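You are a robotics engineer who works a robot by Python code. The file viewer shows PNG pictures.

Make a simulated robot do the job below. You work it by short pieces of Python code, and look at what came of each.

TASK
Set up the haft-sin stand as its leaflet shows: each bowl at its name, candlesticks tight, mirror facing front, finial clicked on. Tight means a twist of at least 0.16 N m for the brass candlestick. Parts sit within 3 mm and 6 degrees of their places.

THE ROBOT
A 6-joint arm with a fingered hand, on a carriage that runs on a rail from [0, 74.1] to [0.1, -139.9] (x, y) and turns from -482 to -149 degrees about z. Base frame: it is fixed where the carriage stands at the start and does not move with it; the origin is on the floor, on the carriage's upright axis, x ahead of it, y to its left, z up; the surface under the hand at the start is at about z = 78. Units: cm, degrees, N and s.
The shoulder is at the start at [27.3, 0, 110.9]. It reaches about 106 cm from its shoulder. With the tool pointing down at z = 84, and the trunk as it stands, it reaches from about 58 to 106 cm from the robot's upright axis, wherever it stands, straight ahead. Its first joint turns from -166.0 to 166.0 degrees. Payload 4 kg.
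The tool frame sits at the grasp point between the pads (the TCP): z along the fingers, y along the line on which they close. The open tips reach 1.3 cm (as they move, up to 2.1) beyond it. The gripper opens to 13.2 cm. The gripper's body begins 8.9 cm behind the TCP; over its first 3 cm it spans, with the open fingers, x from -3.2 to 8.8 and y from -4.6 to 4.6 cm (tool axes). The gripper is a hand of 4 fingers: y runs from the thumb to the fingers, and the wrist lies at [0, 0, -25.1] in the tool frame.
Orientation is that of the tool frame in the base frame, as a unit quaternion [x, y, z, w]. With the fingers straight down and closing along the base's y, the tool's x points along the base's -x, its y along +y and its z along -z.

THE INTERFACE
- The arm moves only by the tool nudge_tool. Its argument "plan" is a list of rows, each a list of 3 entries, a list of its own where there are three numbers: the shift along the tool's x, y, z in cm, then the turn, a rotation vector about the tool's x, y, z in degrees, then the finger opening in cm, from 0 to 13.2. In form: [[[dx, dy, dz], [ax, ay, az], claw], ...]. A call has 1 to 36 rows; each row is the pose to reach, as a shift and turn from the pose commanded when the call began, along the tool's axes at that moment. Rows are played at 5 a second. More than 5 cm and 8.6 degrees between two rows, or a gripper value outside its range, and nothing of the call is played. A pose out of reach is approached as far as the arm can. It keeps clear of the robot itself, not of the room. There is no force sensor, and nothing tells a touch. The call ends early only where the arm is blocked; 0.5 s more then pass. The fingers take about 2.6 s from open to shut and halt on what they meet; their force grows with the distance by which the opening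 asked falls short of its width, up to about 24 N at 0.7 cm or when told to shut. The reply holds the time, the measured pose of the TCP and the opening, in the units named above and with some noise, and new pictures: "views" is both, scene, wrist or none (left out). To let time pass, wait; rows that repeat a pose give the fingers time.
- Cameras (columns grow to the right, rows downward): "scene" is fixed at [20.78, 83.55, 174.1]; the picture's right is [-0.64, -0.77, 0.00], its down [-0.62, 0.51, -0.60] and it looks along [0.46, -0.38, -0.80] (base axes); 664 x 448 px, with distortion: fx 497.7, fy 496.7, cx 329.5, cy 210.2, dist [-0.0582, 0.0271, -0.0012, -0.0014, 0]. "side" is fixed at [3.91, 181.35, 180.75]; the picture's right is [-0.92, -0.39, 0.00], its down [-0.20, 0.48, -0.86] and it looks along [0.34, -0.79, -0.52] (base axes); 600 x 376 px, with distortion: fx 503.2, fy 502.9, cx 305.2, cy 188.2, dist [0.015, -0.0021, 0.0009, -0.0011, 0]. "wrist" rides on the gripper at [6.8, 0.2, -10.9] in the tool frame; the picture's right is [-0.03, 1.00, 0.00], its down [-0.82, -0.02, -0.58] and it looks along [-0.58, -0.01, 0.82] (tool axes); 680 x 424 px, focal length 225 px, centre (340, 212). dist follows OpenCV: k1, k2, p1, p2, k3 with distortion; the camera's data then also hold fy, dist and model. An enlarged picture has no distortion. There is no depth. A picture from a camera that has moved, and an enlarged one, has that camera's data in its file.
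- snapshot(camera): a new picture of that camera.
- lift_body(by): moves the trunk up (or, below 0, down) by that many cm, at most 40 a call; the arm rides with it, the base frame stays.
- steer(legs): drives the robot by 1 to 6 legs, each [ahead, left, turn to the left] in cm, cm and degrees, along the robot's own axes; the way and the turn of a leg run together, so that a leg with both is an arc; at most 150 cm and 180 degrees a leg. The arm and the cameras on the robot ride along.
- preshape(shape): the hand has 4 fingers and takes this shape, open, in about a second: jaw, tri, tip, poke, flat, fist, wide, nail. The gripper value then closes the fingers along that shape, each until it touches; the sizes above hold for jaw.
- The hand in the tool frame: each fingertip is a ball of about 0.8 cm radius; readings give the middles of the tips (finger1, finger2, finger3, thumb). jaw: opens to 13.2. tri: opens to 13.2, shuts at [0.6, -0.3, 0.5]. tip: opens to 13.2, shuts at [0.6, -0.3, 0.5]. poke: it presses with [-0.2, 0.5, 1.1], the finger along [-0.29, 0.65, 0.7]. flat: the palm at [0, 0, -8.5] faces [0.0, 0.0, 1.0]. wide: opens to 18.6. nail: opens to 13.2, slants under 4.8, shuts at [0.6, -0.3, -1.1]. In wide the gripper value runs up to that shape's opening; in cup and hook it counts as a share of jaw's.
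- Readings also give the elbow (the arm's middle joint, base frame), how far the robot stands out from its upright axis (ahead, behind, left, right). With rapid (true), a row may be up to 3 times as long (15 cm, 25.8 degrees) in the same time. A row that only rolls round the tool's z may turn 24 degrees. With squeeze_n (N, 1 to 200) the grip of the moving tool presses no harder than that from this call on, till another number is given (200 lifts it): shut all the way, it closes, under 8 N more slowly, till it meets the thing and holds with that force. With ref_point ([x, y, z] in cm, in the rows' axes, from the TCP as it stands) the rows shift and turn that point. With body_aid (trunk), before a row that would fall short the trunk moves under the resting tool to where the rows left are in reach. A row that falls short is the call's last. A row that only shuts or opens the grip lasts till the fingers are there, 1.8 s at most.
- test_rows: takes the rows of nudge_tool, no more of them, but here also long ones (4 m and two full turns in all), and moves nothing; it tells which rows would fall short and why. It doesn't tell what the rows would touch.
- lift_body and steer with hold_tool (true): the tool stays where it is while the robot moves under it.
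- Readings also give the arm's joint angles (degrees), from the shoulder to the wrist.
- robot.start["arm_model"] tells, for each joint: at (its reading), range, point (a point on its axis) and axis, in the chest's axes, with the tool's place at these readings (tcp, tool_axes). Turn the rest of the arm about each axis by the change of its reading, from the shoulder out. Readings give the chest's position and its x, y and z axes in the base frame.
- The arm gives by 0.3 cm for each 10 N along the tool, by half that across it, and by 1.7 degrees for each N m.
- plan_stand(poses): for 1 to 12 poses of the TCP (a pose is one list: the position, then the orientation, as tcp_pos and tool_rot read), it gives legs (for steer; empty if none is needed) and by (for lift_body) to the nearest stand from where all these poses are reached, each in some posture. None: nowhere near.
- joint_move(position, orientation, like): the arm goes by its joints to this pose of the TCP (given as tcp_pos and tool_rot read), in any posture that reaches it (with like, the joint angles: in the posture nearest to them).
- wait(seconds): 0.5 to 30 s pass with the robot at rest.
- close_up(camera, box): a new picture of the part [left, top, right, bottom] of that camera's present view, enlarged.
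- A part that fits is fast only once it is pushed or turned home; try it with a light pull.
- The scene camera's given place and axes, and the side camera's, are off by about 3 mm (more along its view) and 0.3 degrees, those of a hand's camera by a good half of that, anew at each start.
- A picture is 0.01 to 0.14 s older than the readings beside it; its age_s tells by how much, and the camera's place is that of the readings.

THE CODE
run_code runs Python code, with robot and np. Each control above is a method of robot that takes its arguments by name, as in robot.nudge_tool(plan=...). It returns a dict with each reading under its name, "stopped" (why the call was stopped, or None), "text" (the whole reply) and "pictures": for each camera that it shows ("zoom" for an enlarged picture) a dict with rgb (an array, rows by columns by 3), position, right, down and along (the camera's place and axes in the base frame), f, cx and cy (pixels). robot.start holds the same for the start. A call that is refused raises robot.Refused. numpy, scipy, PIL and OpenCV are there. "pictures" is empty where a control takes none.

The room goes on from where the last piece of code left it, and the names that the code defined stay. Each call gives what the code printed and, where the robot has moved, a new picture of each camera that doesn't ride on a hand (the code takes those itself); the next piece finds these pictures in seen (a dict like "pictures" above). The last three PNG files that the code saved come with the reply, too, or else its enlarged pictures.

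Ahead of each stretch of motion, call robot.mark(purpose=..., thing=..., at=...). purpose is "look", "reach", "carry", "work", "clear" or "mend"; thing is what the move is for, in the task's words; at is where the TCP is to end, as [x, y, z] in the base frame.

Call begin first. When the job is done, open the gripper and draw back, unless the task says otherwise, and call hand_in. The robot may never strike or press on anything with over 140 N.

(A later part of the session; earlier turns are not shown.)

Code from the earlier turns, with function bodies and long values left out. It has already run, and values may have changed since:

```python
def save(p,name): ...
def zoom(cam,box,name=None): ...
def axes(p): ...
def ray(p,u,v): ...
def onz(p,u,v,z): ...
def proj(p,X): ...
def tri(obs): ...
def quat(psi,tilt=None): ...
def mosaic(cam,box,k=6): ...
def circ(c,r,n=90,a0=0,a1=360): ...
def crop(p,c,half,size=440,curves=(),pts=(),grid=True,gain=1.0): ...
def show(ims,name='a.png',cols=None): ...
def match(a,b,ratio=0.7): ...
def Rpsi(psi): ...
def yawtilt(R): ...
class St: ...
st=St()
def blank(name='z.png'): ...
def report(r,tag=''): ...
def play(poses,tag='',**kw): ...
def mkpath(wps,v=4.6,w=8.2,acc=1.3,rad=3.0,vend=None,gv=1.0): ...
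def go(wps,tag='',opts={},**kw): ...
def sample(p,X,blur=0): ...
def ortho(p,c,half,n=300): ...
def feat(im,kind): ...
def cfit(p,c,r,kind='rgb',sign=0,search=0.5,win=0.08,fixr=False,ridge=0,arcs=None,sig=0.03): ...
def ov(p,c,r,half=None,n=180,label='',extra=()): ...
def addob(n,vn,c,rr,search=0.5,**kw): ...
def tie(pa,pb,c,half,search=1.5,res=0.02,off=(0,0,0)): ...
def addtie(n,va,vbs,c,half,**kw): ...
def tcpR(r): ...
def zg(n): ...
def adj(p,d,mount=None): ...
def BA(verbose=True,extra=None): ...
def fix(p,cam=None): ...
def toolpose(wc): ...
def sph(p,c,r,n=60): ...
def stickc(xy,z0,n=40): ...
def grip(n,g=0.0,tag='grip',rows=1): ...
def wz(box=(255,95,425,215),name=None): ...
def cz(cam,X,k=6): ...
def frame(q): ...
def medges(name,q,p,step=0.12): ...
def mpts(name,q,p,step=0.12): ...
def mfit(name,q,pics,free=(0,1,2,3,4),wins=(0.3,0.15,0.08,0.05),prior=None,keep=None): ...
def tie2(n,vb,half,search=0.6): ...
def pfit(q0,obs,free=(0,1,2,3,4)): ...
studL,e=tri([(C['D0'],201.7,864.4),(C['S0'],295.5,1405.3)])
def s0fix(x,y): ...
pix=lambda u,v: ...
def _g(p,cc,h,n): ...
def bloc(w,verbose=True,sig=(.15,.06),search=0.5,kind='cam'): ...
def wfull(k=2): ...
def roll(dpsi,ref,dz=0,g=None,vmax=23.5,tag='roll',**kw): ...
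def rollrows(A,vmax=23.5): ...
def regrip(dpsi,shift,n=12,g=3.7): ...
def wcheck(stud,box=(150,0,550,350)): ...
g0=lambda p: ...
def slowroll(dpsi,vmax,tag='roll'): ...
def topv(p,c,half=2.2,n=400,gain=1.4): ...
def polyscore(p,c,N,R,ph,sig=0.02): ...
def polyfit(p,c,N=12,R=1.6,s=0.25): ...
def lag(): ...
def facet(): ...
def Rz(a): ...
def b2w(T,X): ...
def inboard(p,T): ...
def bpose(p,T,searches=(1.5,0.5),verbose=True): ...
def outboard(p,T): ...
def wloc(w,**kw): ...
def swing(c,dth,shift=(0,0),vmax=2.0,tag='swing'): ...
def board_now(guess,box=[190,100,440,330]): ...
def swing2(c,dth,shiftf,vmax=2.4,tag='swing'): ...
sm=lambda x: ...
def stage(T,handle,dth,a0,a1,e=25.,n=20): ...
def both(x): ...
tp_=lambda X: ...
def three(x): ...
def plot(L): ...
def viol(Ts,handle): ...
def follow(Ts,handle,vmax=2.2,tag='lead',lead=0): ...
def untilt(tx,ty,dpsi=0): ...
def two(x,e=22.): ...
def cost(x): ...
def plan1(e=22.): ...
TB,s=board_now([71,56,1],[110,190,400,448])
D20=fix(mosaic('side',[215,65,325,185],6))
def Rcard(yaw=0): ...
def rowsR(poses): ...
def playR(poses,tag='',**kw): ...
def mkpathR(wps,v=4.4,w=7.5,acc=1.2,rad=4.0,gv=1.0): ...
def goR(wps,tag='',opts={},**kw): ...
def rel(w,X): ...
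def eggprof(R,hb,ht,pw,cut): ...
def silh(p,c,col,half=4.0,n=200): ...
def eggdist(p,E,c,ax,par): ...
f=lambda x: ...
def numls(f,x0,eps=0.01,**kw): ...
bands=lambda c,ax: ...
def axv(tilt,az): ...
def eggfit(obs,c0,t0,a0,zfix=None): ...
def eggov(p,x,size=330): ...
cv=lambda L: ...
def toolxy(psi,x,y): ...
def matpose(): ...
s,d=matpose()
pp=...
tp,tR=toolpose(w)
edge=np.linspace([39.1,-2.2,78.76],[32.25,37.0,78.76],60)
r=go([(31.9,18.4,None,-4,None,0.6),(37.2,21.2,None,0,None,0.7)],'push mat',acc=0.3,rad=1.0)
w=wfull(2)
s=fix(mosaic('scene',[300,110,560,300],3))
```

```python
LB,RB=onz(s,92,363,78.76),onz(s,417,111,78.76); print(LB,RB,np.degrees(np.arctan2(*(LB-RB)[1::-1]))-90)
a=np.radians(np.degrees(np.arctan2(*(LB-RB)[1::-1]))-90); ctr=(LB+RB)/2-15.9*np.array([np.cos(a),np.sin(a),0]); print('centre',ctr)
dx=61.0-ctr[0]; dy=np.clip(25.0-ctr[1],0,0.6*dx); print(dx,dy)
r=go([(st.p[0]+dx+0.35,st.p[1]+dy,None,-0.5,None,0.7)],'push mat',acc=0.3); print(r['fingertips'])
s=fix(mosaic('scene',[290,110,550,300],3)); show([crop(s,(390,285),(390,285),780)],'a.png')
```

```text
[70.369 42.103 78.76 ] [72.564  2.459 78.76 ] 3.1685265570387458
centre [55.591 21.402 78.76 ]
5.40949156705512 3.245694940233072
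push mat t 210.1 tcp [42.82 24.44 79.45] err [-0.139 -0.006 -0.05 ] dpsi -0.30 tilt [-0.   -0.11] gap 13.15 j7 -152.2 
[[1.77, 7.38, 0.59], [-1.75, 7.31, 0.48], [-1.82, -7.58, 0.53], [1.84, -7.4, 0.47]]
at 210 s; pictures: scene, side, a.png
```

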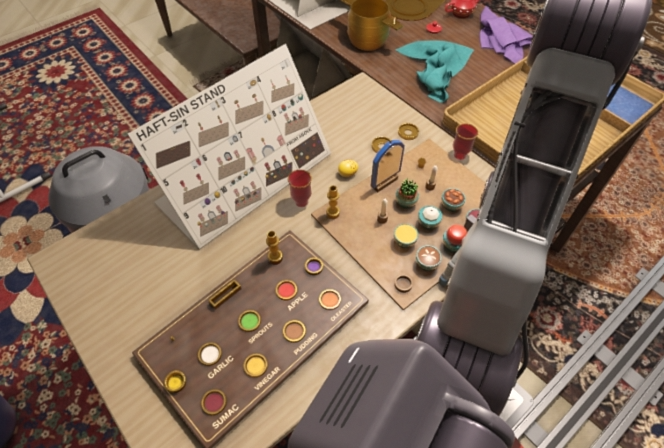

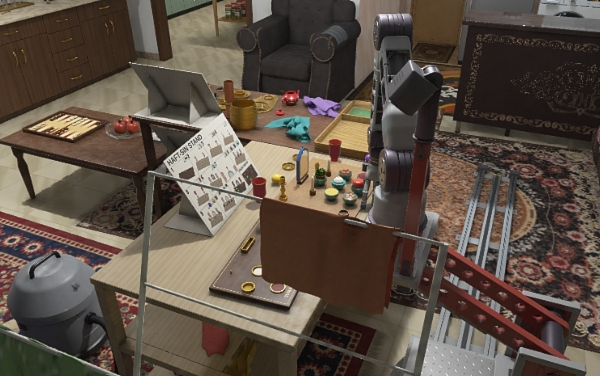

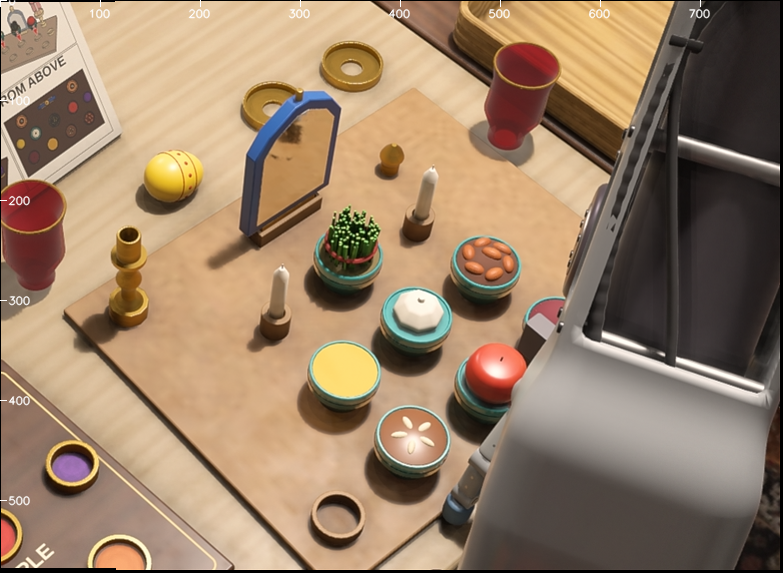

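```python
LB,RB=onz(s,65,313,78.76),onz(s,414,88,78.76); a=np.arctan2(*(LB-RB)[1::-1])-np.pi/2; ctr=(LB+RB)/2-15.9*np.array([np.cos(a),np.sin(a),0]); print(LB,RB,np.degrees(a),'centre',ctr,'was (61.3,25.2)')
sB=cfit(s,onz(s,129,235,88.48),0.71,kind='lum',sign=1,search=0.3)[0]; print('stickB',sB)
robot.mark(purpose='reach',thing='second brass candlestick',at=[float(sB[0]),float(sB[1]),80.45])
pp=mkpath([(st.p[0]-1.3,st.p[1],81,None,13.2,1.5),(st.p[0]-1.3,st.p[1],90,None,12),(52,27,96,-2,10),(63,41,96,-2,7),(sB[0],sB[1],94,0,5)],rad=[1,4,5,5])
print(robot.test_rows(plan=rowsR([(p,Rpsi(a),g) for p,a,g in pp[:36]]))['text'][:60])
r=play(pp,'to stick B')
r=robot.steer(legs=[[-18.3,-36.8,52.4]],hold_tool=True); st.last=r; print(r['text'])
```

```text
[77.007 42.493 78.76 ] [76.413  2.642 78.76 ] -0.8542319848282597 centre [60.812 22.805 78.76 ] was (61.3,25.2)
stickB [73.948 38.44  88.48 ]
every row is in reach
fingertips at the last pose, as now be
to stick B t 213.7 tcp [73.88 38.56 93.98] err [-0.068  0.12  -0.02 ] dpsi -0.11 tilt [-0.   -0.23] gap 4.76 j7 -110.2 
clock: 222.2
tcp_pos: [74.0, 39.02, 94.0]
tool_rot: [-0.002, 1.0, -0.001, 0.0]
finger_gap: 4.99
shape: tip
fingertips: [[1.81, 3.29, 0.44], [-1.84, 3.32, 0.43], [-1.76, -3.36, 0.5], [1.78, -3.28, 0.54]]
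joint angles: [52.7, 36.1, 0.0, 98.8, -0.1, 45.1, -89.4]
elbow: [44.48, 38.76, 142.95]
trunk travel left (down, up): [-42.5, 20.3]
robot x, y, heading: [0.23, 16.2, 53.4]
stands out: [72.6, 151.7, 58.6, 117.4]
chest position: [16.27, 38.23, 110.88]
chest axes: [[0.5956, 0.8033, 0.0], [-0.8033, 0.5956, 0.0], [0.0001, 0.0, 1.0]]
at 222 s; pictures: scene, side
```

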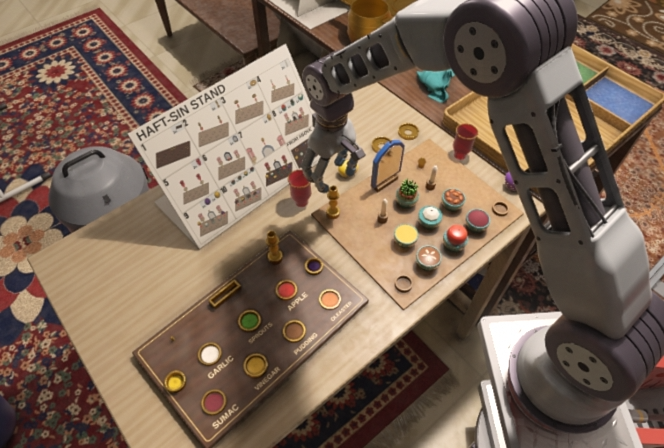

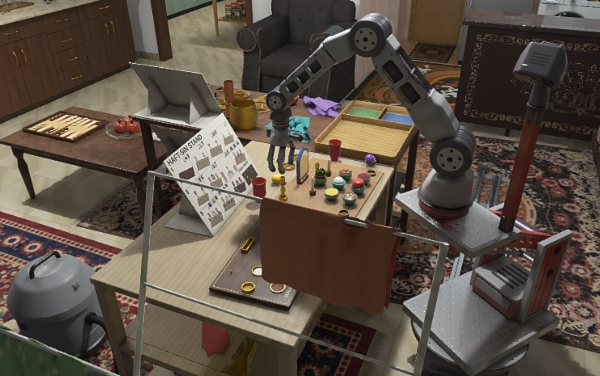

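```python
r=robot.preshape(shape='jaw'); st.last=r; st.g=13.2
S21=fix(mosaic('scene',[125,100,535,448],4)); TB=bpose(S21,TB)
w=wfull(2); b=wloc(w,sig=(.15,.08)); tp,tR=toolpose(b); print(tp,yawtilt(tR),r['tcp_pos'])
wzz=wz((283,110,396,181)); 
def like(p,b): return dict(p,**{k:b[k] for k in('position','right','down','along')})
wzz=like(wzz,b); c,r_,e=cfit(wzz,sB,0.71,kind='lum',sign=1,search=0.5); print(c,r_,e, cfit(S21,sB,0.71,kind='lum',sign=1,search=0.3))
show([crop(wzz,c,(200,200),330,curves=[circ(c,r_,40),circ([c[0],c[1],80.16],1.58,40)])],'a.png')
```

```text
board [72.12 56.5   3.6 ] n 62 med 0.006
bloc n 7 d [-0.04   0.087  0.019  0.008  0.002  0.02 ] sd [0.064 0.069 0.138] rms 0.004
[73.757 38.893 94.05 ] (np.float64(0.1307966350304896), array([0.01 , 0.017])) [74.0, 39.02, 94.01]
[73.887 38.438 88.48 ] 0.7284363504275719 0.005068226551431576 (array([73.912, 38.429, 88.48 ]), np.float64(0.6956091878974525), 0.005345093990250294)
at 223 s; pictures: scene, side, a.png
```

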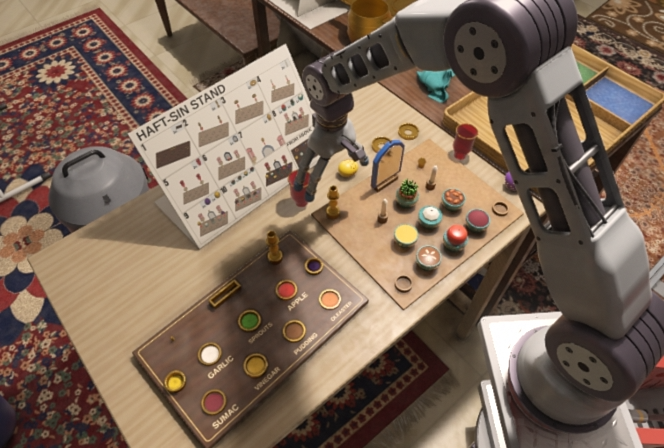

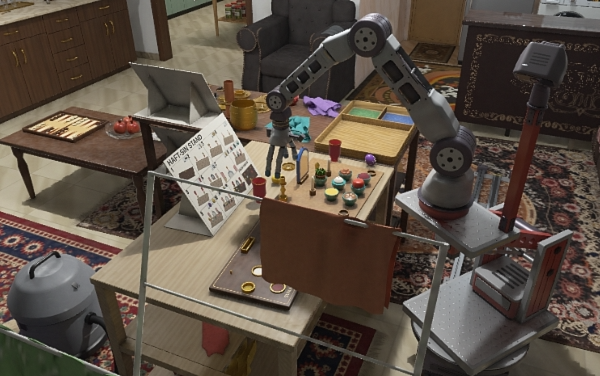

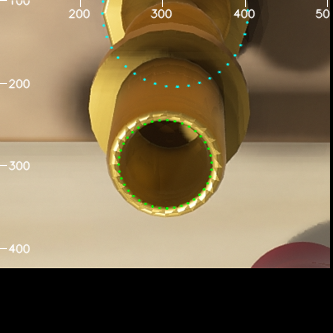

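```python
st.p=np.r_[tp[:2],94.03]; st.psi=0.15; st.R=Rpsi(st.psi)
r=go([(73.9,38.43,88,0,5.2),(73.9,38.43,83.5,0,3.9),(73.9,38.43,80.42,0,3.9,1.4)],'down',rad=1.5)
r=grip(7)
SL=b2w(TB,np.r_[studL[:2],81.02]); print(SL)
robot.mark(purpose='carry',thing='second brass candlestick',at=[float(SL[0]),float(SL[1]),81.7])
r=go([(None,None,82.0,None,0,0.9),(73.9,38.43,92,2,0),(72,52,95,35,0),(SL[0],SL[1],95,108,0),(SL[0],SL[1],92.5,114,0)],'carry',rad=[0.5,3,5,2.5]); print(r['fingertips'])
Wm=fix(mosaic('wrist',[130,0,600,350],4)); b=wloc(Wm); tp,tR=toolpose(b); print(tp,yawtilt(tR))
s=cz('scene',st.p+[0,0,1]); d=cz('side',st.p+[0,0,3])
show([crop(b,(840,900),(300,480),720,gain=1.3,pts=[SL]),crop(s,st.p+[0,0,1],(170,170),400,gain=1.3),crop(d,st.p+[0,0,3],(130,130),400,gain=1.3)],'a.png')
```

```text
down t 226.7 tcp [73.97 38.53 80.34] err [ 0.07  0.1  -0.08] dpsi 0.23 tilt [ 0.   -0.11] gap 3.81 j7 -89.9 
grip t 228.6 tcp [73.95 38.55 80.38] err [ 0.05  0.12 -0.04] dpsi 0.23 tilt [0.11 0.  ] gap 0.0 j7 -89.9 
[[1.79, 0.86, 0.54], [-1.8, 1.12, 0.83], [-1.88, -1.19, 0.6], [1.92, -0.77, 0.58]]
[69.971 83.402 81.02 ]
carry t 233.4 tcp [70.13 83.41 92.44] err [ 0.159  0.008 -0.06 ] dpsi 0.24 tilt [0.06 0.1 ] gap 0.0 j7 -164.1 
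[[1.82, 0.68, 0.6], [-1.76, 0.88, 0.61], [-1.81, -0.92, 0.57], [2.02, -0.5, 0.57]]
bloc n 21 d [-0.021  0.085  0.023  0.012  0.012  0.001] sd [0.026 0.031 0.027] rms 0.003
[70.1   83.346 92.498] (np.float64(114.13815525106313), array([0.181, 0.028]))
at 233 s; pictures: scene, side, a.png
```

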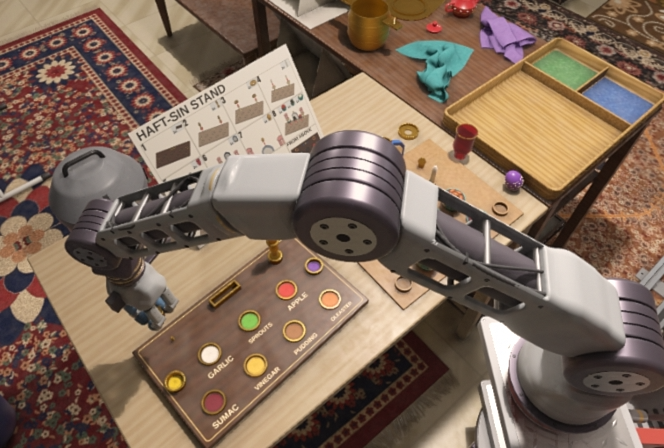

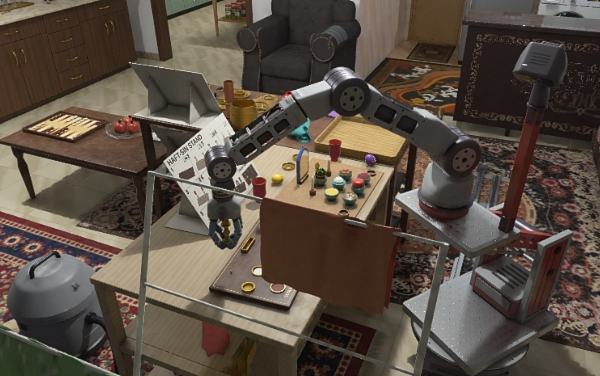

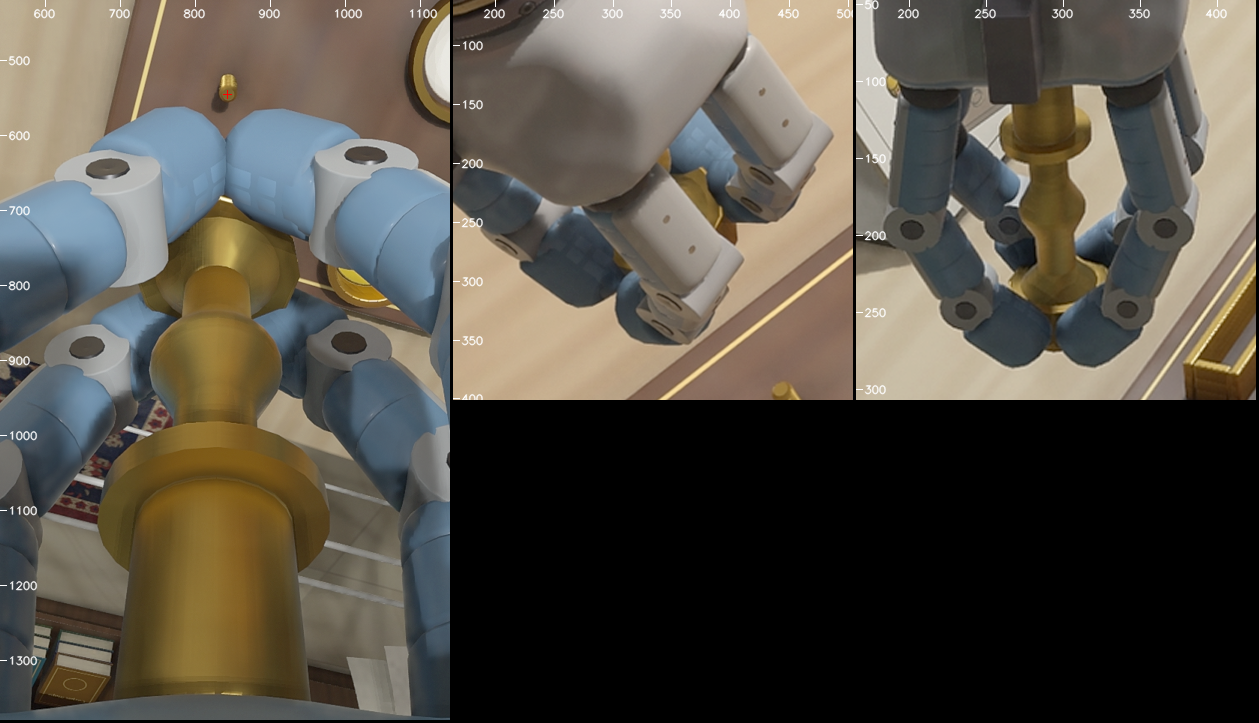

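```python
cvw=lambda x,y:(540+x/0.75,420+y/0.75)
ob=[(b,*cvw(215,446),7.3,1.4),(b,*cvw(98,510),7.3,1.4),(b,*cvw(330,515),7.3,1.4),(b,*cvw(215,421),6.95,1.4),(b,*cvw(215,478),7.3,0.92),(b,*cvw(116,690),None,.92),(b,*cvw(134,520),None,.92),(b,*cvw(308,690),None,.92),(b,*cvw(293,520),None,.92),
 (b,*cvw(150,368),None,1.0),(b,*cvw(282,368),None,1.0),(b,*cvw(183,300),None,.57),(b,*cvw(250,300),None,.57),(b,*cvw(216,265),2.05,.57)]
q,e=pfit(np.r_[tp+[0,0,-1.6],0,0],ob); print(q,tR.inv().apply(q[:3]-tp),e.round(2))
q2,e=mfit('stick',q,[b,d],wins=(0.12,0.08,0.05),keep=lambda P:(P[:,2]>2)&(P[:,2]<8.6)); print(q2,e,tR.inv().apply(q2[:3]-tp))
ws=like(wz((283,97,396,168)),b); cS_,r_,e=cfit(ws,SL,0.21,kind='lum',search=0.15,win=0.04,sig=0.015); print('stud',cS_,r_,SL)
show([crop(b,(830,980),(200,380),560,curves=[mpts('stick',q2,b)],gain=1.3),crop(d,st.p+[0,0,3],(70,100),560,curves=[mpts('stick',q2,d,0.25)],gain=1.3),crop(ws,SL,(45,45),240,curves=[circ(cS_,r_,30)])],'a.png')
```

```text
[70.168 83.413 91.036 -0.225 -0.7  ] [-0.034 -0.085  1.463] [ 0.    0.02  0.03  0.02  0.01 -0.01  0.03 -0.01  0.02  0.01  0.02  0.03  0.02  0.01]
[70.168 83.509 90.903 -0.421 -0.576] 0.007970915146077793 [-0.122 -0.124  1.596]
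stud [69.945 83.412 81.02 ] 0.2002047852206385 [69.971 83.402 81.02 ]
at 233 s; pictures: a.png
```

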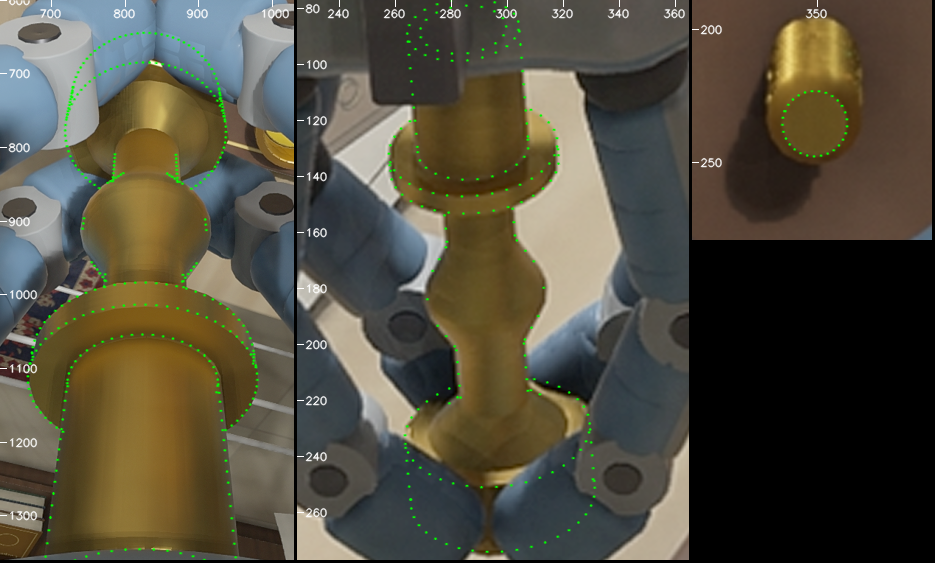

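```python
OFF=np.array([-0.10,-0.11,1.58]); SL[:2]=[69.95,83.41]
def herr(target,off,box=(130,0,600,350),k=3):
    b=wloc(fix(mosaic('wrist',list(box),k))); tp,tR=toolpose(b); h=tp+tR.apply(off); print('tool',tp,'held',h,'to go',np.array(target)-h); return np.array(target)-h,b,tp,tR
e=np.r_[SL[:2],81.3]-(tp+tR.apply(OFF)); p=st.p+e
r=go([(p[0],p[1],86,None,0),(*p,None,0,1.2)],'lower')
e,b,tp,tR=herr(np.r_[SL[:2],80.08],OFF); bprev=b
p=st.p+[e[0],e[1],0]
r=play([(p+[0,0,z],st.psi,0) for z in e[2]*np.array([0.04,0.15,0.32,0.52,0.72,0.88,1.0])],'enter'); print(r['fingertips'])
e,b,tp,tR=herr(np.r_[SL[:2],80.08],OFF)
q,e_=mfit('stick',[*SL[:2],80.08,0,0],[b],free=(2,),wins=(0.15,0.08,0.05),keep=lambda P:P[:,2]>2); print(q,e_)
show([crop(bprev,(625,750),(150,300),480,gain=1.3),crop(b,(625,750),(150,300),480,gain=1.3,curves=[mpts('stick',q,b)])],'a.png')
```

```text
lower t 235.0 tcp [69.75 83.3  82.72] err [-0.007 -0.029 -0.161] dpsi 0.08 tilt [0.06 0.1 ] gap 0.0 j7 -163.9 
bloc n 12 d [-0.046 -0.031  0.008 -0.016 -0.008 -0.039] sd [0.019 0.026 0.024] rms 0.008
tool [69.811 83.284 82.795] held [69.874 83.424 81.215] to go [ 0.076 -0.014 -1.135]
enter t 236.9 tcp [69.9  83.47 81.64] err [ 0.067  0.154 -0.106] dpsi 0.08 tilt [0.06 0.1 ] gap 0.0 j7 -164.0 
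[[1.82, 0.68, 0.6], [-1.82, 0.68, 0.63], [-1.81, -0.92, 0.57], [2.02, -0.5, 0.57]]
bloc n 10 d [ 0.059  0.022 -0.041  0.005  0.001  0.005] sd [0.019 0.023 0.023] rms 0.004
tool [69.879 83.267 81.69 ] held [69.942 83.404 80.11 ] to go [ 0.008  0.006 -0.03 ]
[69.95  83.41  80.069  0.     0.   ] 0.011236249123661978
at 237 s; pictures: scene, side, a.png
```

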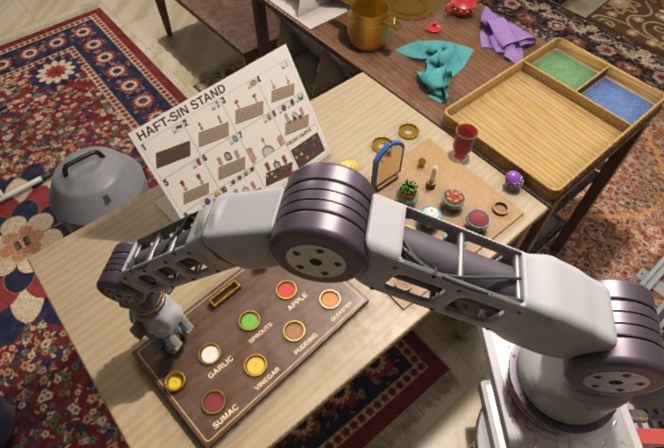

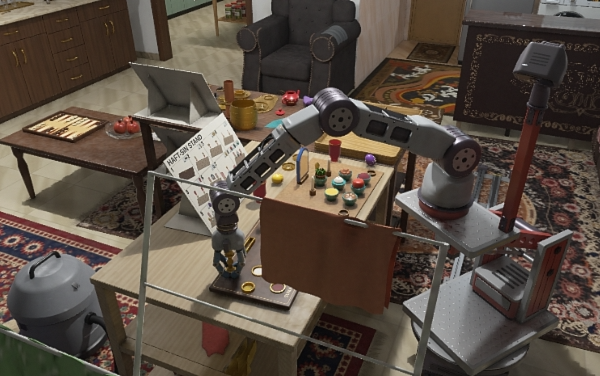

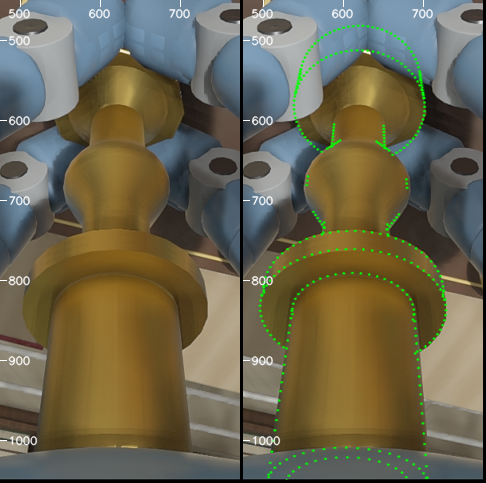

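```python
robot.mark(purpose='work',thing='second brass candlestick',at=[float(SL[0]),float(SL[1]),81.4])
def stickz(keep=None,box=(150,0,600,350)):
    b=wloc(fix(mosaic('wrist',list(box),3))); tp,tR=toolpose(b); zs=[]
    for z0 in(79.8,79.95):
        q,e=mfit('stick',[*SL[:2],z0,0,0],[b],free=(2,),wins=(0.15,0.08,0.05),keep=keep); zs.append(q[2])
    print('tool',tp,'stud in tool',tR.inv().apply(np.r_[SL[:2],tp[2]]-tp)[:2],'stick z',np.round(zs,3)); return b,tp,tR,np.mean(zs)
ref=tR.inv().apply(np.r_[SL[:2],tp[2]]-tp)
r=roll(-330,ref,dz=-0.13); print('lag',np.round(lag(),2))
b,tp,tR,z=stickz(lambda P:P[:,2]>2)
r=regrip(330,np.r_[SL[:2]-tp[:2],81.5-tp[2]])
b,tp,tR,z=stickz(); ims=[topv(b,[*SL[:2],z+1.38],n=260)]; ph=[polyfit(b,[*SL[:2],z+1.38],12,1.6,0.04)[3]]; print(ph)
show(ims,'a.png')
```

```text
roll t 240.5 tcp [69.94 83.37 81.49] err [ 0.026  0.071 -0.126] dpsi -0.00 tilt [-0.04 -0.11] gap 0.0 j7 166.0 
lag [-0.    0.06]
bloc n 12 d [ 0.006 -0.125  0.009 -0.019  0.011  0.009] sd [0.017 0.027 0.021] rms 0.004
tool [69.963 83.26  81.602] stud in tool [-0.099 -0.114] stick z [79.997 79.997]
back t 245.0 tcp [69.96 83.48 81.47] err [ 0.059  0.031 -0.045] dpsi 0.24 tilt [-0.19  0.12] gap 3.9 j7 -164.4 
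bloc n 9 d [-0.004  0.038  0.07   0.016 -0.011  0.022] sd [0.018 0.025 0.021] rms 0.005
tool [70.017 83.352 81.494] stud in tool [-0.08   0.037] stick z [80.011 80.014]
[np.float64(20.0)]
at 245 s; pictures: scene, side, a.png
```

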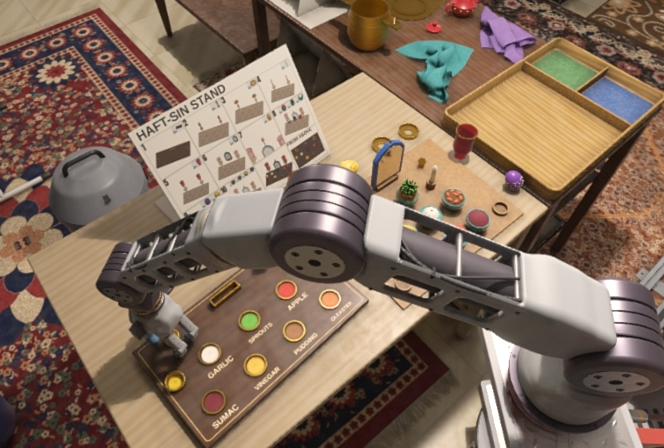

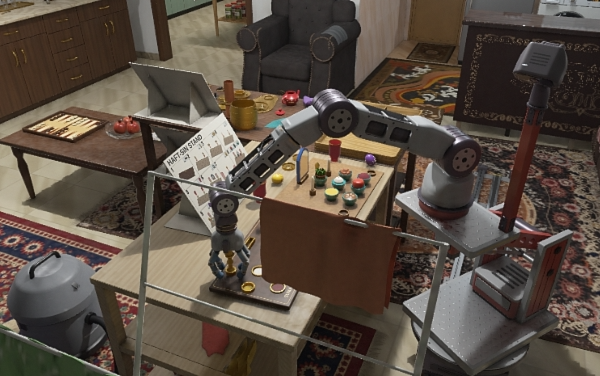

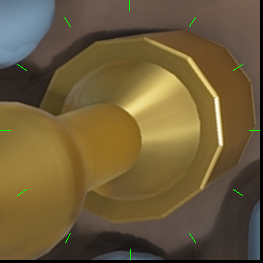

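```python
ref=tR.inv().apply(np.r_[SL[:2],tp[2]]-tp)
r=grip(7); r=roll(-330,ref*0.7,dz=-0.07); print('lag',np.round(lag(),2))
b,tp,tR,z=stickz(lambda P:P[:,2]>2)
r=regrip(330,np.r_[(SL[:2]-tp[:2])*0.7,81.45-tp[2]])
b,tp,tR,z=stickz(); ims.append(topv(b,[*SL[:2],z+1.38],n=260)); ph.append(polyfit(b,[*SL[:2],z+1.38],12,1.6,0.04)[3]); print(ph)
show(ims,'a.png')
```

```text
grip t 247.0 tcp [69.92 83.49 81.45] err [ 0.019  0.041 -0.065] dpsi 0.08 tilt [-0.1   0.06] gap 0.84 j7 -164.1 
[[1.82, 1.1, 0.45], [-1.79, 1.05, 0.46], [-1.79, -1.04, 0.45], [1.89, -1.2, 0.5]]
roll t 251.1 tcp [69.97 83.4  81.46] err [ 0.055 -0.078  0.015] dpsi 0.14 tilt [-0.07 -0.22] gap 0.77 j7 165.9 
lag [0.14 0.17]
bloc n 10 d [ 0.027  0.015 -0.057  0.012 -0.017  0.014] sd [0.018 0.033 0.028] rms 0.004
tool [69.971 83.363 81.303] stud in tool [-0.045 -0.026] stick z [79.907 79.906]
back t 256.4 tcp [70.06 83.68 81.6 ] err [0.16  0.169 0.008] dpsi 0.08 tilt [ 0.1  -0.06] gap 3.87 j7 -163.8 
bloc n 8 d [ 0.032  0.018  0.065  0.021 -0.017  0.026] sd [0.019 0.026 0.022] rms 0.007
tool [69.935 83.518 81.544] stud in tool [0.104 0.03 ] stick z [79.923 79.922]
[np.float64(20.0), np.float64(28.0)]
at 256 s; pictures: scene, side, a.png
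```

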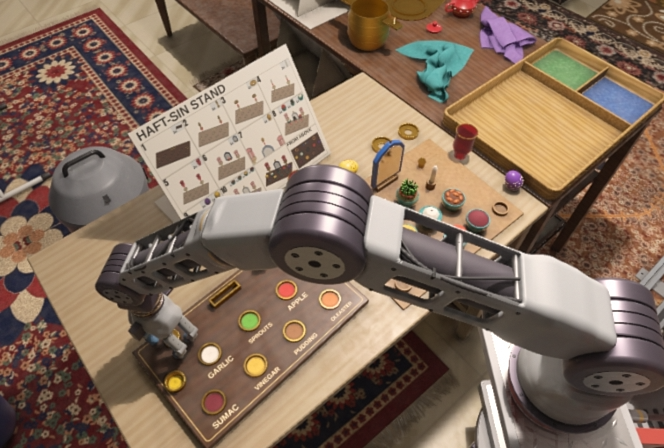

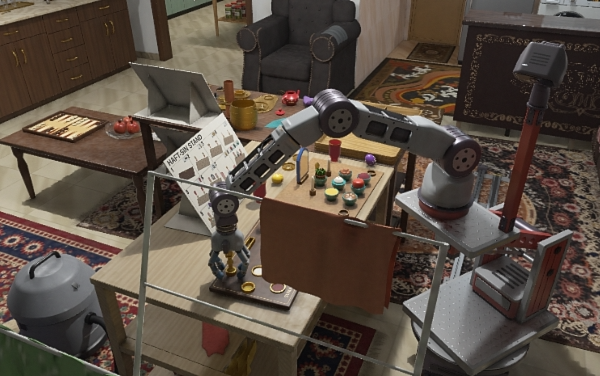

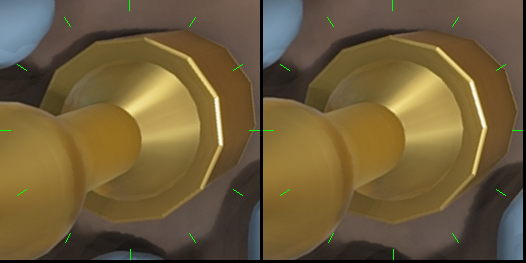

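```python
ref=tR.inv().apply(np.r_[SL[:2],tp[2]]-tp)*0.7
r=grip(7); r=roll(-234,ref,dz=-0.06); L=np.mean(lag()); print('lag',round(L,2))
turned=234
def feel(turned,ref,maxturn=330):
    L=np.mean(lag())
    while turned<maxturn and L<0.33:
        step=min(24,maxturn-turned); r=roll(-step,ref,vmax=13); turned+=step; L=np.mean(lag()); print('  turned',turned,'lag',round(L,2))
        if r['stopped']: break
    return turned,L
turned,L=feel(turned,ref)
b,tp,tR,z=stickz(lambda P:P[:,2]>2); show([topv(b,[*SL[:2],z+1.38],n=260)],'a.png')
```

```text
grip t 258.1 tcp [70.07 83.68 81.63] err [0.17  0.169 0.038] dpsi 0.08 tilt [ 0.1  -0.06] gap 0.99 j7 -163.8 
[[1.79, 1.42, 0.58], [-1.87, 1.08, 0.65], [-1.78, -1.0, 0.57], [1.83, -1.46, 0.56]]
roll t 261.2 tcp [69.91 83.31 81.44] err [ 0.054 -0.073 -0.092] dpsi 0.00 tilt [-0.2  -0.11] gap 0.91 j7 70.0 
lag 0.02
roll t 262.1 tcp [69.79 83.36 81.36] err [-0.049 -0.05  -0.172] dpsi -0.25 tilt [-0.33 -0.11] gap 0.91 j7 94.0 
  turned 258 lag -0.22
roll t 262.9 tcp [69.87 83.51 81.38] err [ 0.036  0.069 -0.152] dpsi -0.07 tilt [-0.22 -0.14] gap 0.9 j7 118.2 
  turned 282 lag -0.03
roll t 263.8 tcp [69.84 83.59 81.44] err [-0.003  0.119 -0.092] dpsi 0.07 tilt [-0.02 -0.23] gap 0.83 j7 142.2 
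  turned 306 lag 0.08
roll t 264.7 tcp [69.88 83.62 81.33] err [ 0.016  0.125 -0.202] dpsi -0.36 tilt [-0.18  0.18] gap 0.83 j7 166.1 
  turned 330 lag -0.35
bloc n 10 d [-0.033 -0.143 -0.093  0.002 -0.046  0.087] sd [0.021 0.049 0.037] rms 0.011
tool [69.959 83.467 81.428] stud in tool [0.027 0.051] stick z [79.789 79.79 ]
at 265 s; pictures: scene, side, a.png
```

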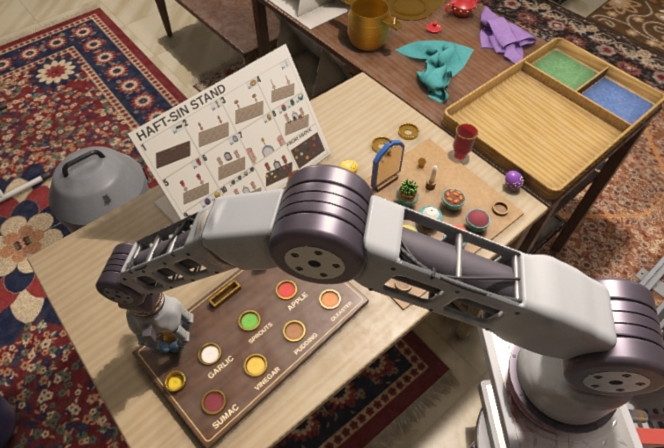

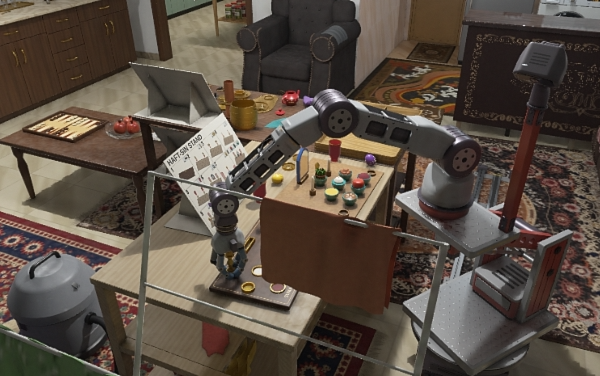

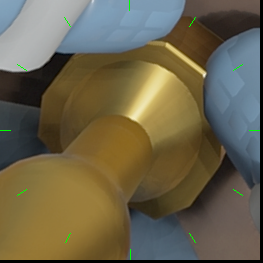

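```python
r=regrip(290,np.r_[(SL[:2]-tp[:2])*0.7,0.0])
b,tp,tR,z=stickz(); ref=tR.inv().apply(np.r_[SL[:2],tp[2]]-tp)*0.7
r=grip(8)
turned,L=feel(0,ref,288); print(st.last['fingertips'])
b,tp,tR,z=stickz(lambda P:P[:,2]>2); ims=[topv(b,[*SL[:2],z+1.38],n=260)]; show(ims,'a.png')
```

```text
back t 269.2 tcp [69.95 83.49 81.49] err [ 0.092  0.035 -0.042] dpsi -0.10 tilt [-0.25 -0.05] gap 3.53 j7 -124.1 
bloc n 8 d [ 0.006 -0.042 -0.072 -0.004  0.026 -0.027] sd [0.022 0.026 0.021] rms 0.006
tool [69.871 83.364 81.516] stud in tool [-0.066 -0.063] stick z [79.855 79.856]
grip t 270.8 tcp [69.94 83.48 81.51] err [ 0.082  0.025 -0.022] dpsi -0.10 tilt [-0.25 -0.05] gap 0.63 j7 -124.0 
[[1.82, 1.27, 0.51], [-1.79, 1.05, 0.56], [-1.71, -1.45, 0.49], [1.91, -1.12, 0.42]]
roll t 271.8 tcp [70.   83.44 81.45] err [ 0.151 -0.041 -0.082] dpsi 0.31 tilt [0. 0.] gap 0.41 j7 -100.2 
  turned 24 lag 0.29
roll t 272.6 tcp [69.97 83.36 81.38] err [ 0.118 -0.147 -0.152] dpsi 0.35 tilt [-0.06 -0.25] gap 0.42 j7 -76.0 
  turned 48 lag 0.26
roll t 273.4 tcp [69.95 83.38 81.38] err [ 0.085 -0.15  -0.152] dpsi 0.06 tilt [-0.11 -0.23] gap 0.42 j7 -51.8 
  turned 72 lag 0.12
roll t 274.2 tcp [69.93 83.4  81.36] err [ 0.043 -0.146 -0.172] dpsi 0.44 tilt [-0.2  -0.43] gap 0.43 j7 -28.1 
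  turned 96 lag 0.51
[[1.74, 0.89, 0.43], [-1.8, 1.0, 0.44], [-1.75, -1.07, 0.43], [1.88, -0.74, 0.45]]
bloc n 3 d [-0.001 -0.024 -0.007 -0.001 -0.     0.001] sd [0.15  0.043 0.146] rms 0.004
tool [69.742 83.446 81.444] stud in tool [-0.206  0.042] stick z [79.736 79.737]
at 274 s; pictures: scene, side, a.png
```

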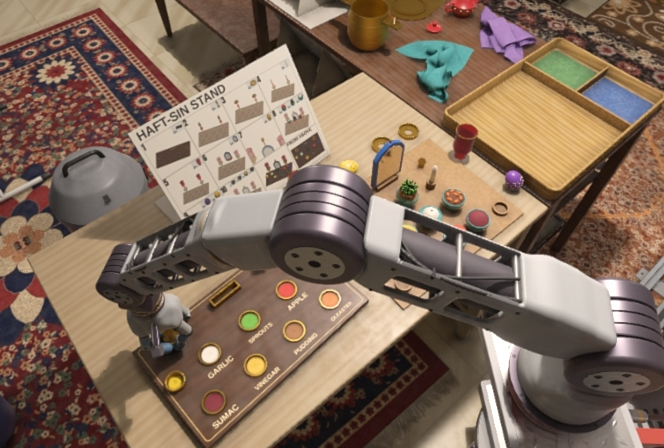

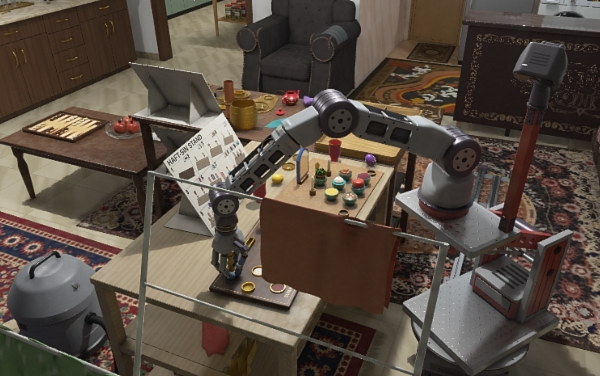

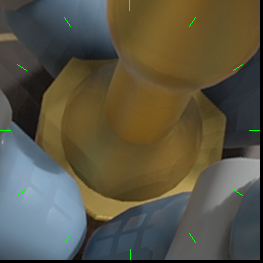

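```python
ims=[]
for i in range(10):
    r=roll(-9,ref,vmax=5); turned+=9; L=np.mean(lag()); b_,t=facet(); ims.append(topv(b_,[t[0]+0.1,t[1],81.15],n=200)); print('  turned',turned,'lag',round(L,2))
    if L>0.95 or r['stopped']: break
show(ims,'a.png',5); print(r['fingertips'])
TB=bpose(fix(mosaic('scene',[125,230,385,448],3)),TB)
```

```text
roll t 275.0 tcp [69.96 83.53 81.42] err [ 0.064 -0.019 -0.112] dpsi 0.26 tilt [-0.12 -0.44] gap 0.42 j7 -18.8 
  turned 105 lag 0.3
roll t 275.9 tcp [69.9  83.64 81.34] err [-0.006  0.089 -0.192] dpsi 0.48 tilt [ 0.21 -0.44] gap 0.31 j7 -9.8 
  turned 114 lag 0.43
roll t 276.6 tcp [69.93 83.65 81.33] err [ 0.014  0.098 -0.202] dpsi 0.69 tilt [-0.04 -0.36] gap 0.31 j7 -1.3 
  turned 123 lag 0.64
roll t 277.3 tcp [69.91 83.66 81.31] err [-0.016  0.11  -0.222] dpsi 1.03 tilt [ 0.25 -0.26] gap 0.33 j7 7.5 
  turned 132 lag 1.0
[[1.85, 0.5, 0.36], [-1.86, 1.13, 0.51], [-1.78, -1.0, 0.52], [1.92, -0.68, 0.53]]
board [72.13 56.48  3.56] n 51 med 0.005
at 277 s; pictures: scene, side, a.png
```

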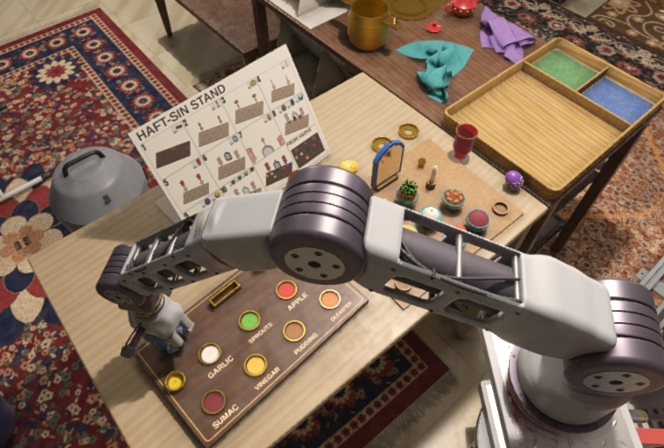

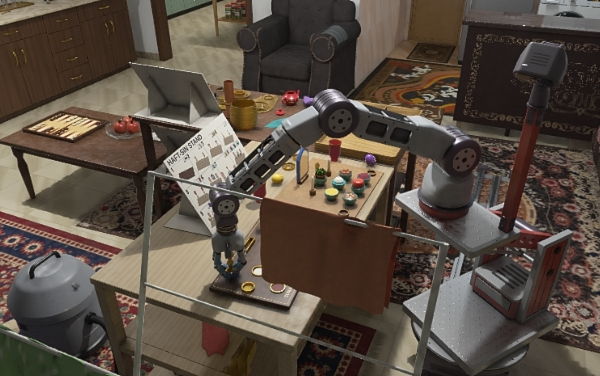

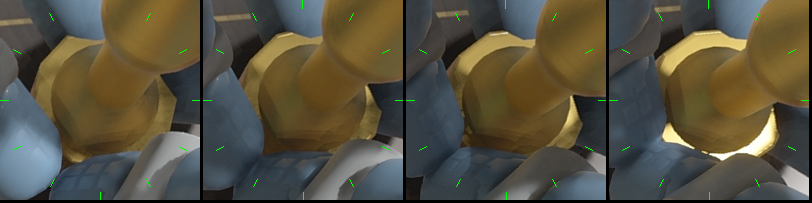

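```python
r=roll(-3,ref,vmax=3); print('lag',np.round(lag(),2))
robot.mark(purpose='clear',thing='second brass candlestick',at=[70,83.4,93])
r=play([(st.p,st.psi,4.4)],'open'); print('lag after opening',np.round(lag(),2))
b,tp,tR,z=stickz(box=(0,0,680,350))
r2=cfit(S21,[83.2,13.9,78.94],2.59,kind='lum',ridge=0.12,search=0.5); r1=cfit(S21,[82.2,4.67,78.94],2.59,kind='lum',ridge=0.12,search=0.3); print(r1,r2)
show([ov(S21,r1[0],r1[1]),ov(S21,r2[0],r2[1]),crop(D20,[83.2,13.9,78.5],(50,35),360)],'a.png')
```

```text
roll t 278.0 tcp [69.95 83.63 81.3 ] err [ 0.021  0.08  -0.232] dpsi 1.35 tilt [-0.17 -0.3 ] gap 0.33 j7 10.0 
lag [1.35 1.39]
open t 279.1 tcp [70.1  83.64 81.46] err [ 0.171  0.09  -0.072] dpsi -0.02 tilt [-0.16 -0.04] gap 4.44 j7 11.0 
lag after opening [-0.02  0.01]
bloc n 25 d [ 0.007  0.177 -0.019  0.112 -0.009  0.224] sd [0.019 0.012 0.016] rms 0.004
tool [69.908 83.565 81.502] stud in tool [-0.156 -0.039] stick z [79.829 79.829]
(array([82.165,  4.737, 78.94 ]), np.float64(2.658017059983073), 0.013847802656941084) (array([82.965, 13.812, 78.94 ]), np.float64(2.662594673018725), 0.012918586372767521)
at 279 s; pictures: scene, side, a.png
```

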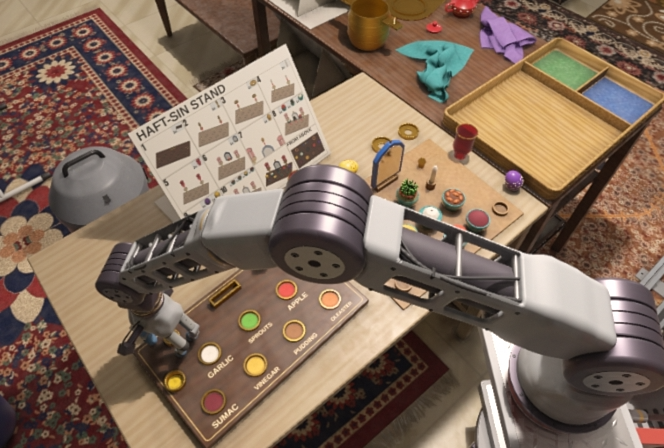

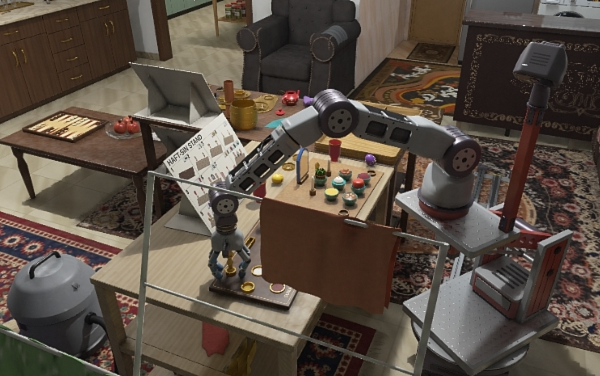

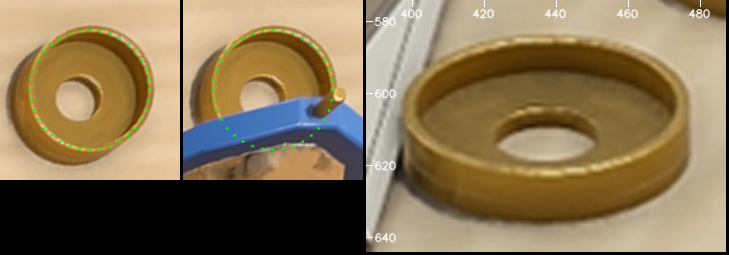

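```python
robot.mark(purpose='reach',thing='first drip ring',at=[82.97,13.81,79.35])
def safe(pp):
    for i in range(0,1):
        t=robot.test_rows(plan=rowsR([(p,Rpsi(a),g) for p,a,g in pp[:36]]))['text']
        if not t.startswith('every row'): print(t); raise RuntimeError('reach')
    return pp
def go(wps,tag='',opts={},**kw): return play(safe(mkpath(wps,**kw)),tag,**opts)
r=go([(None,None,94,None,4.8),(82,52,97,-80,6.2),(82.97,14.5,95,-90,6.2),(82.97,13.81,85,-90,6.2)],'to ring',rad=[3,8,5])
TB=bpose(fix(mosaic('scene',[125,230,385,448],3)),TB)
wzz=wz((265,105,415,215)); tp,tR=toolpose(wzz)
c,r_,e=cfit(wzz,[82.97,13.81,78.94],2.66,kind='lum',ridge=0.1,search=0.3); c2,r2,e2=cfit(wzz,[c[0],c[1],78.3],1.02,kind='lum',ridge=0.06,search=0.1); print(tp,c,r_,e,c2,r2,e2)
show([crop(wzz,c,(280,210),480,curves=[circ(c,r_),circ(c2,r2,40)])],'a.png')
```

```text
to ring t 284.4 tcp [83.18 13.83 84.96] err [ 0.21  0.02 -0.04] dpsi 0.32 tilt [-0.08  0.08] gap 6.13 j7 -20.3 
board [72.14 56.44  3.41] n 62 med 0.005
[83.028 13.872 84.911] [83.073 13.838 78.94 ] 2.6532462003550066 0.018915801897870826 [83.03  13.829 78.3  ] 1.0591226322377383 0.004298080362886288
at 284 s; pictures: scene, side, a.png
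```

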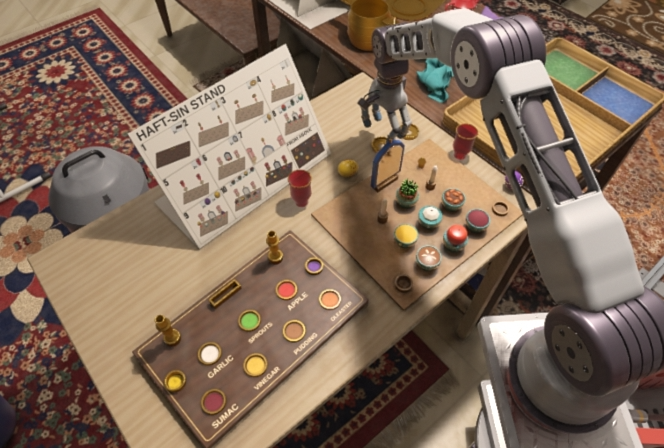

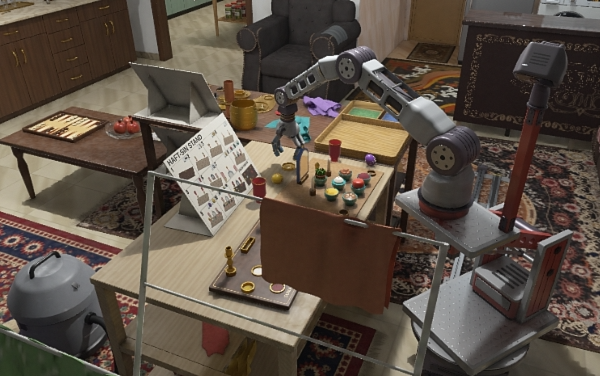

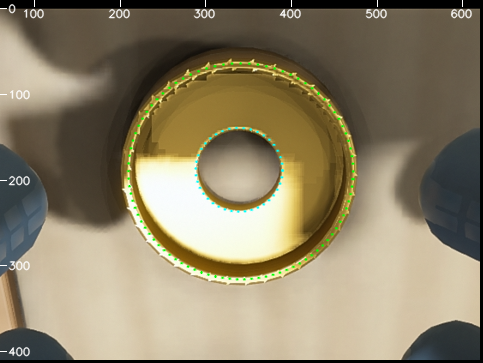

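```python
tgt=rel(wzz,[83.04,13.83,77.96+0.88+0.5]); print(tgt)
r=go([(tgt[0],tgt[1],82,None,6.0),(*tgt,None,5.8,1.2)],'down',rad=1.0)
r=grip(8)
SLw=b2w(TB,np.r_[studL[:2],0]); SRw=np.r_[TB[:2],0]; print(SLw,SRw)
robot.mark(purpose='carry',thing='first drip ring',at=[float(SLw[0]),float(SLw[1]),88.45])
r=go([(None,None,tgt[2]+1.5,None,None,0.8),(None,None,tgt[2]+4,None,None,1.5)],'lift',rad=0.5); print(r['fingertips'])
wzz=wz((255,110,425,250)); s=cz('scene',st.p); show([wzz['rgb'],crop(s,st.p,(150,150),424)],'a.png')
```

```text
[82.982 13.768 79.429]
down t 285.9 tcp [83.01 13.82 79.55] err [0.028 0.052 0.121] dpsi 0.32 tilt [-0.08  0.08] gap 5.9 j7 -20.4 
grip t 287.3 tcp [83.05 13.83 79.55] err [0.068 0.062 0.121] dpsi 0.32 tilt [-0.08  0.08] gap 3.93 j7 -20.4 
[[1.82, 2.87, 0.47], [-1.81, 2.74, 0.47], [-1.76, -2.81, 0.53], [1.93, -2.68, 0.5]]
[70.081 83.347  0.   ] [72.138 56.44   0.   ]
lift t 288.7 tcp [83.18 13.86 83.64] err [0.198 0.092 0.211] dpsi 0.32 tilt [-0.08  0.08] gap 4.04 j7 -20.4 
[[1.82, 2.87, 0.47], [-1.81, 2.74, 0.47], [-1.89, -2.76, 0.45], [1.93, -2.68, 0.5]]
at 289 s; pictures: scene, side, a.png
```

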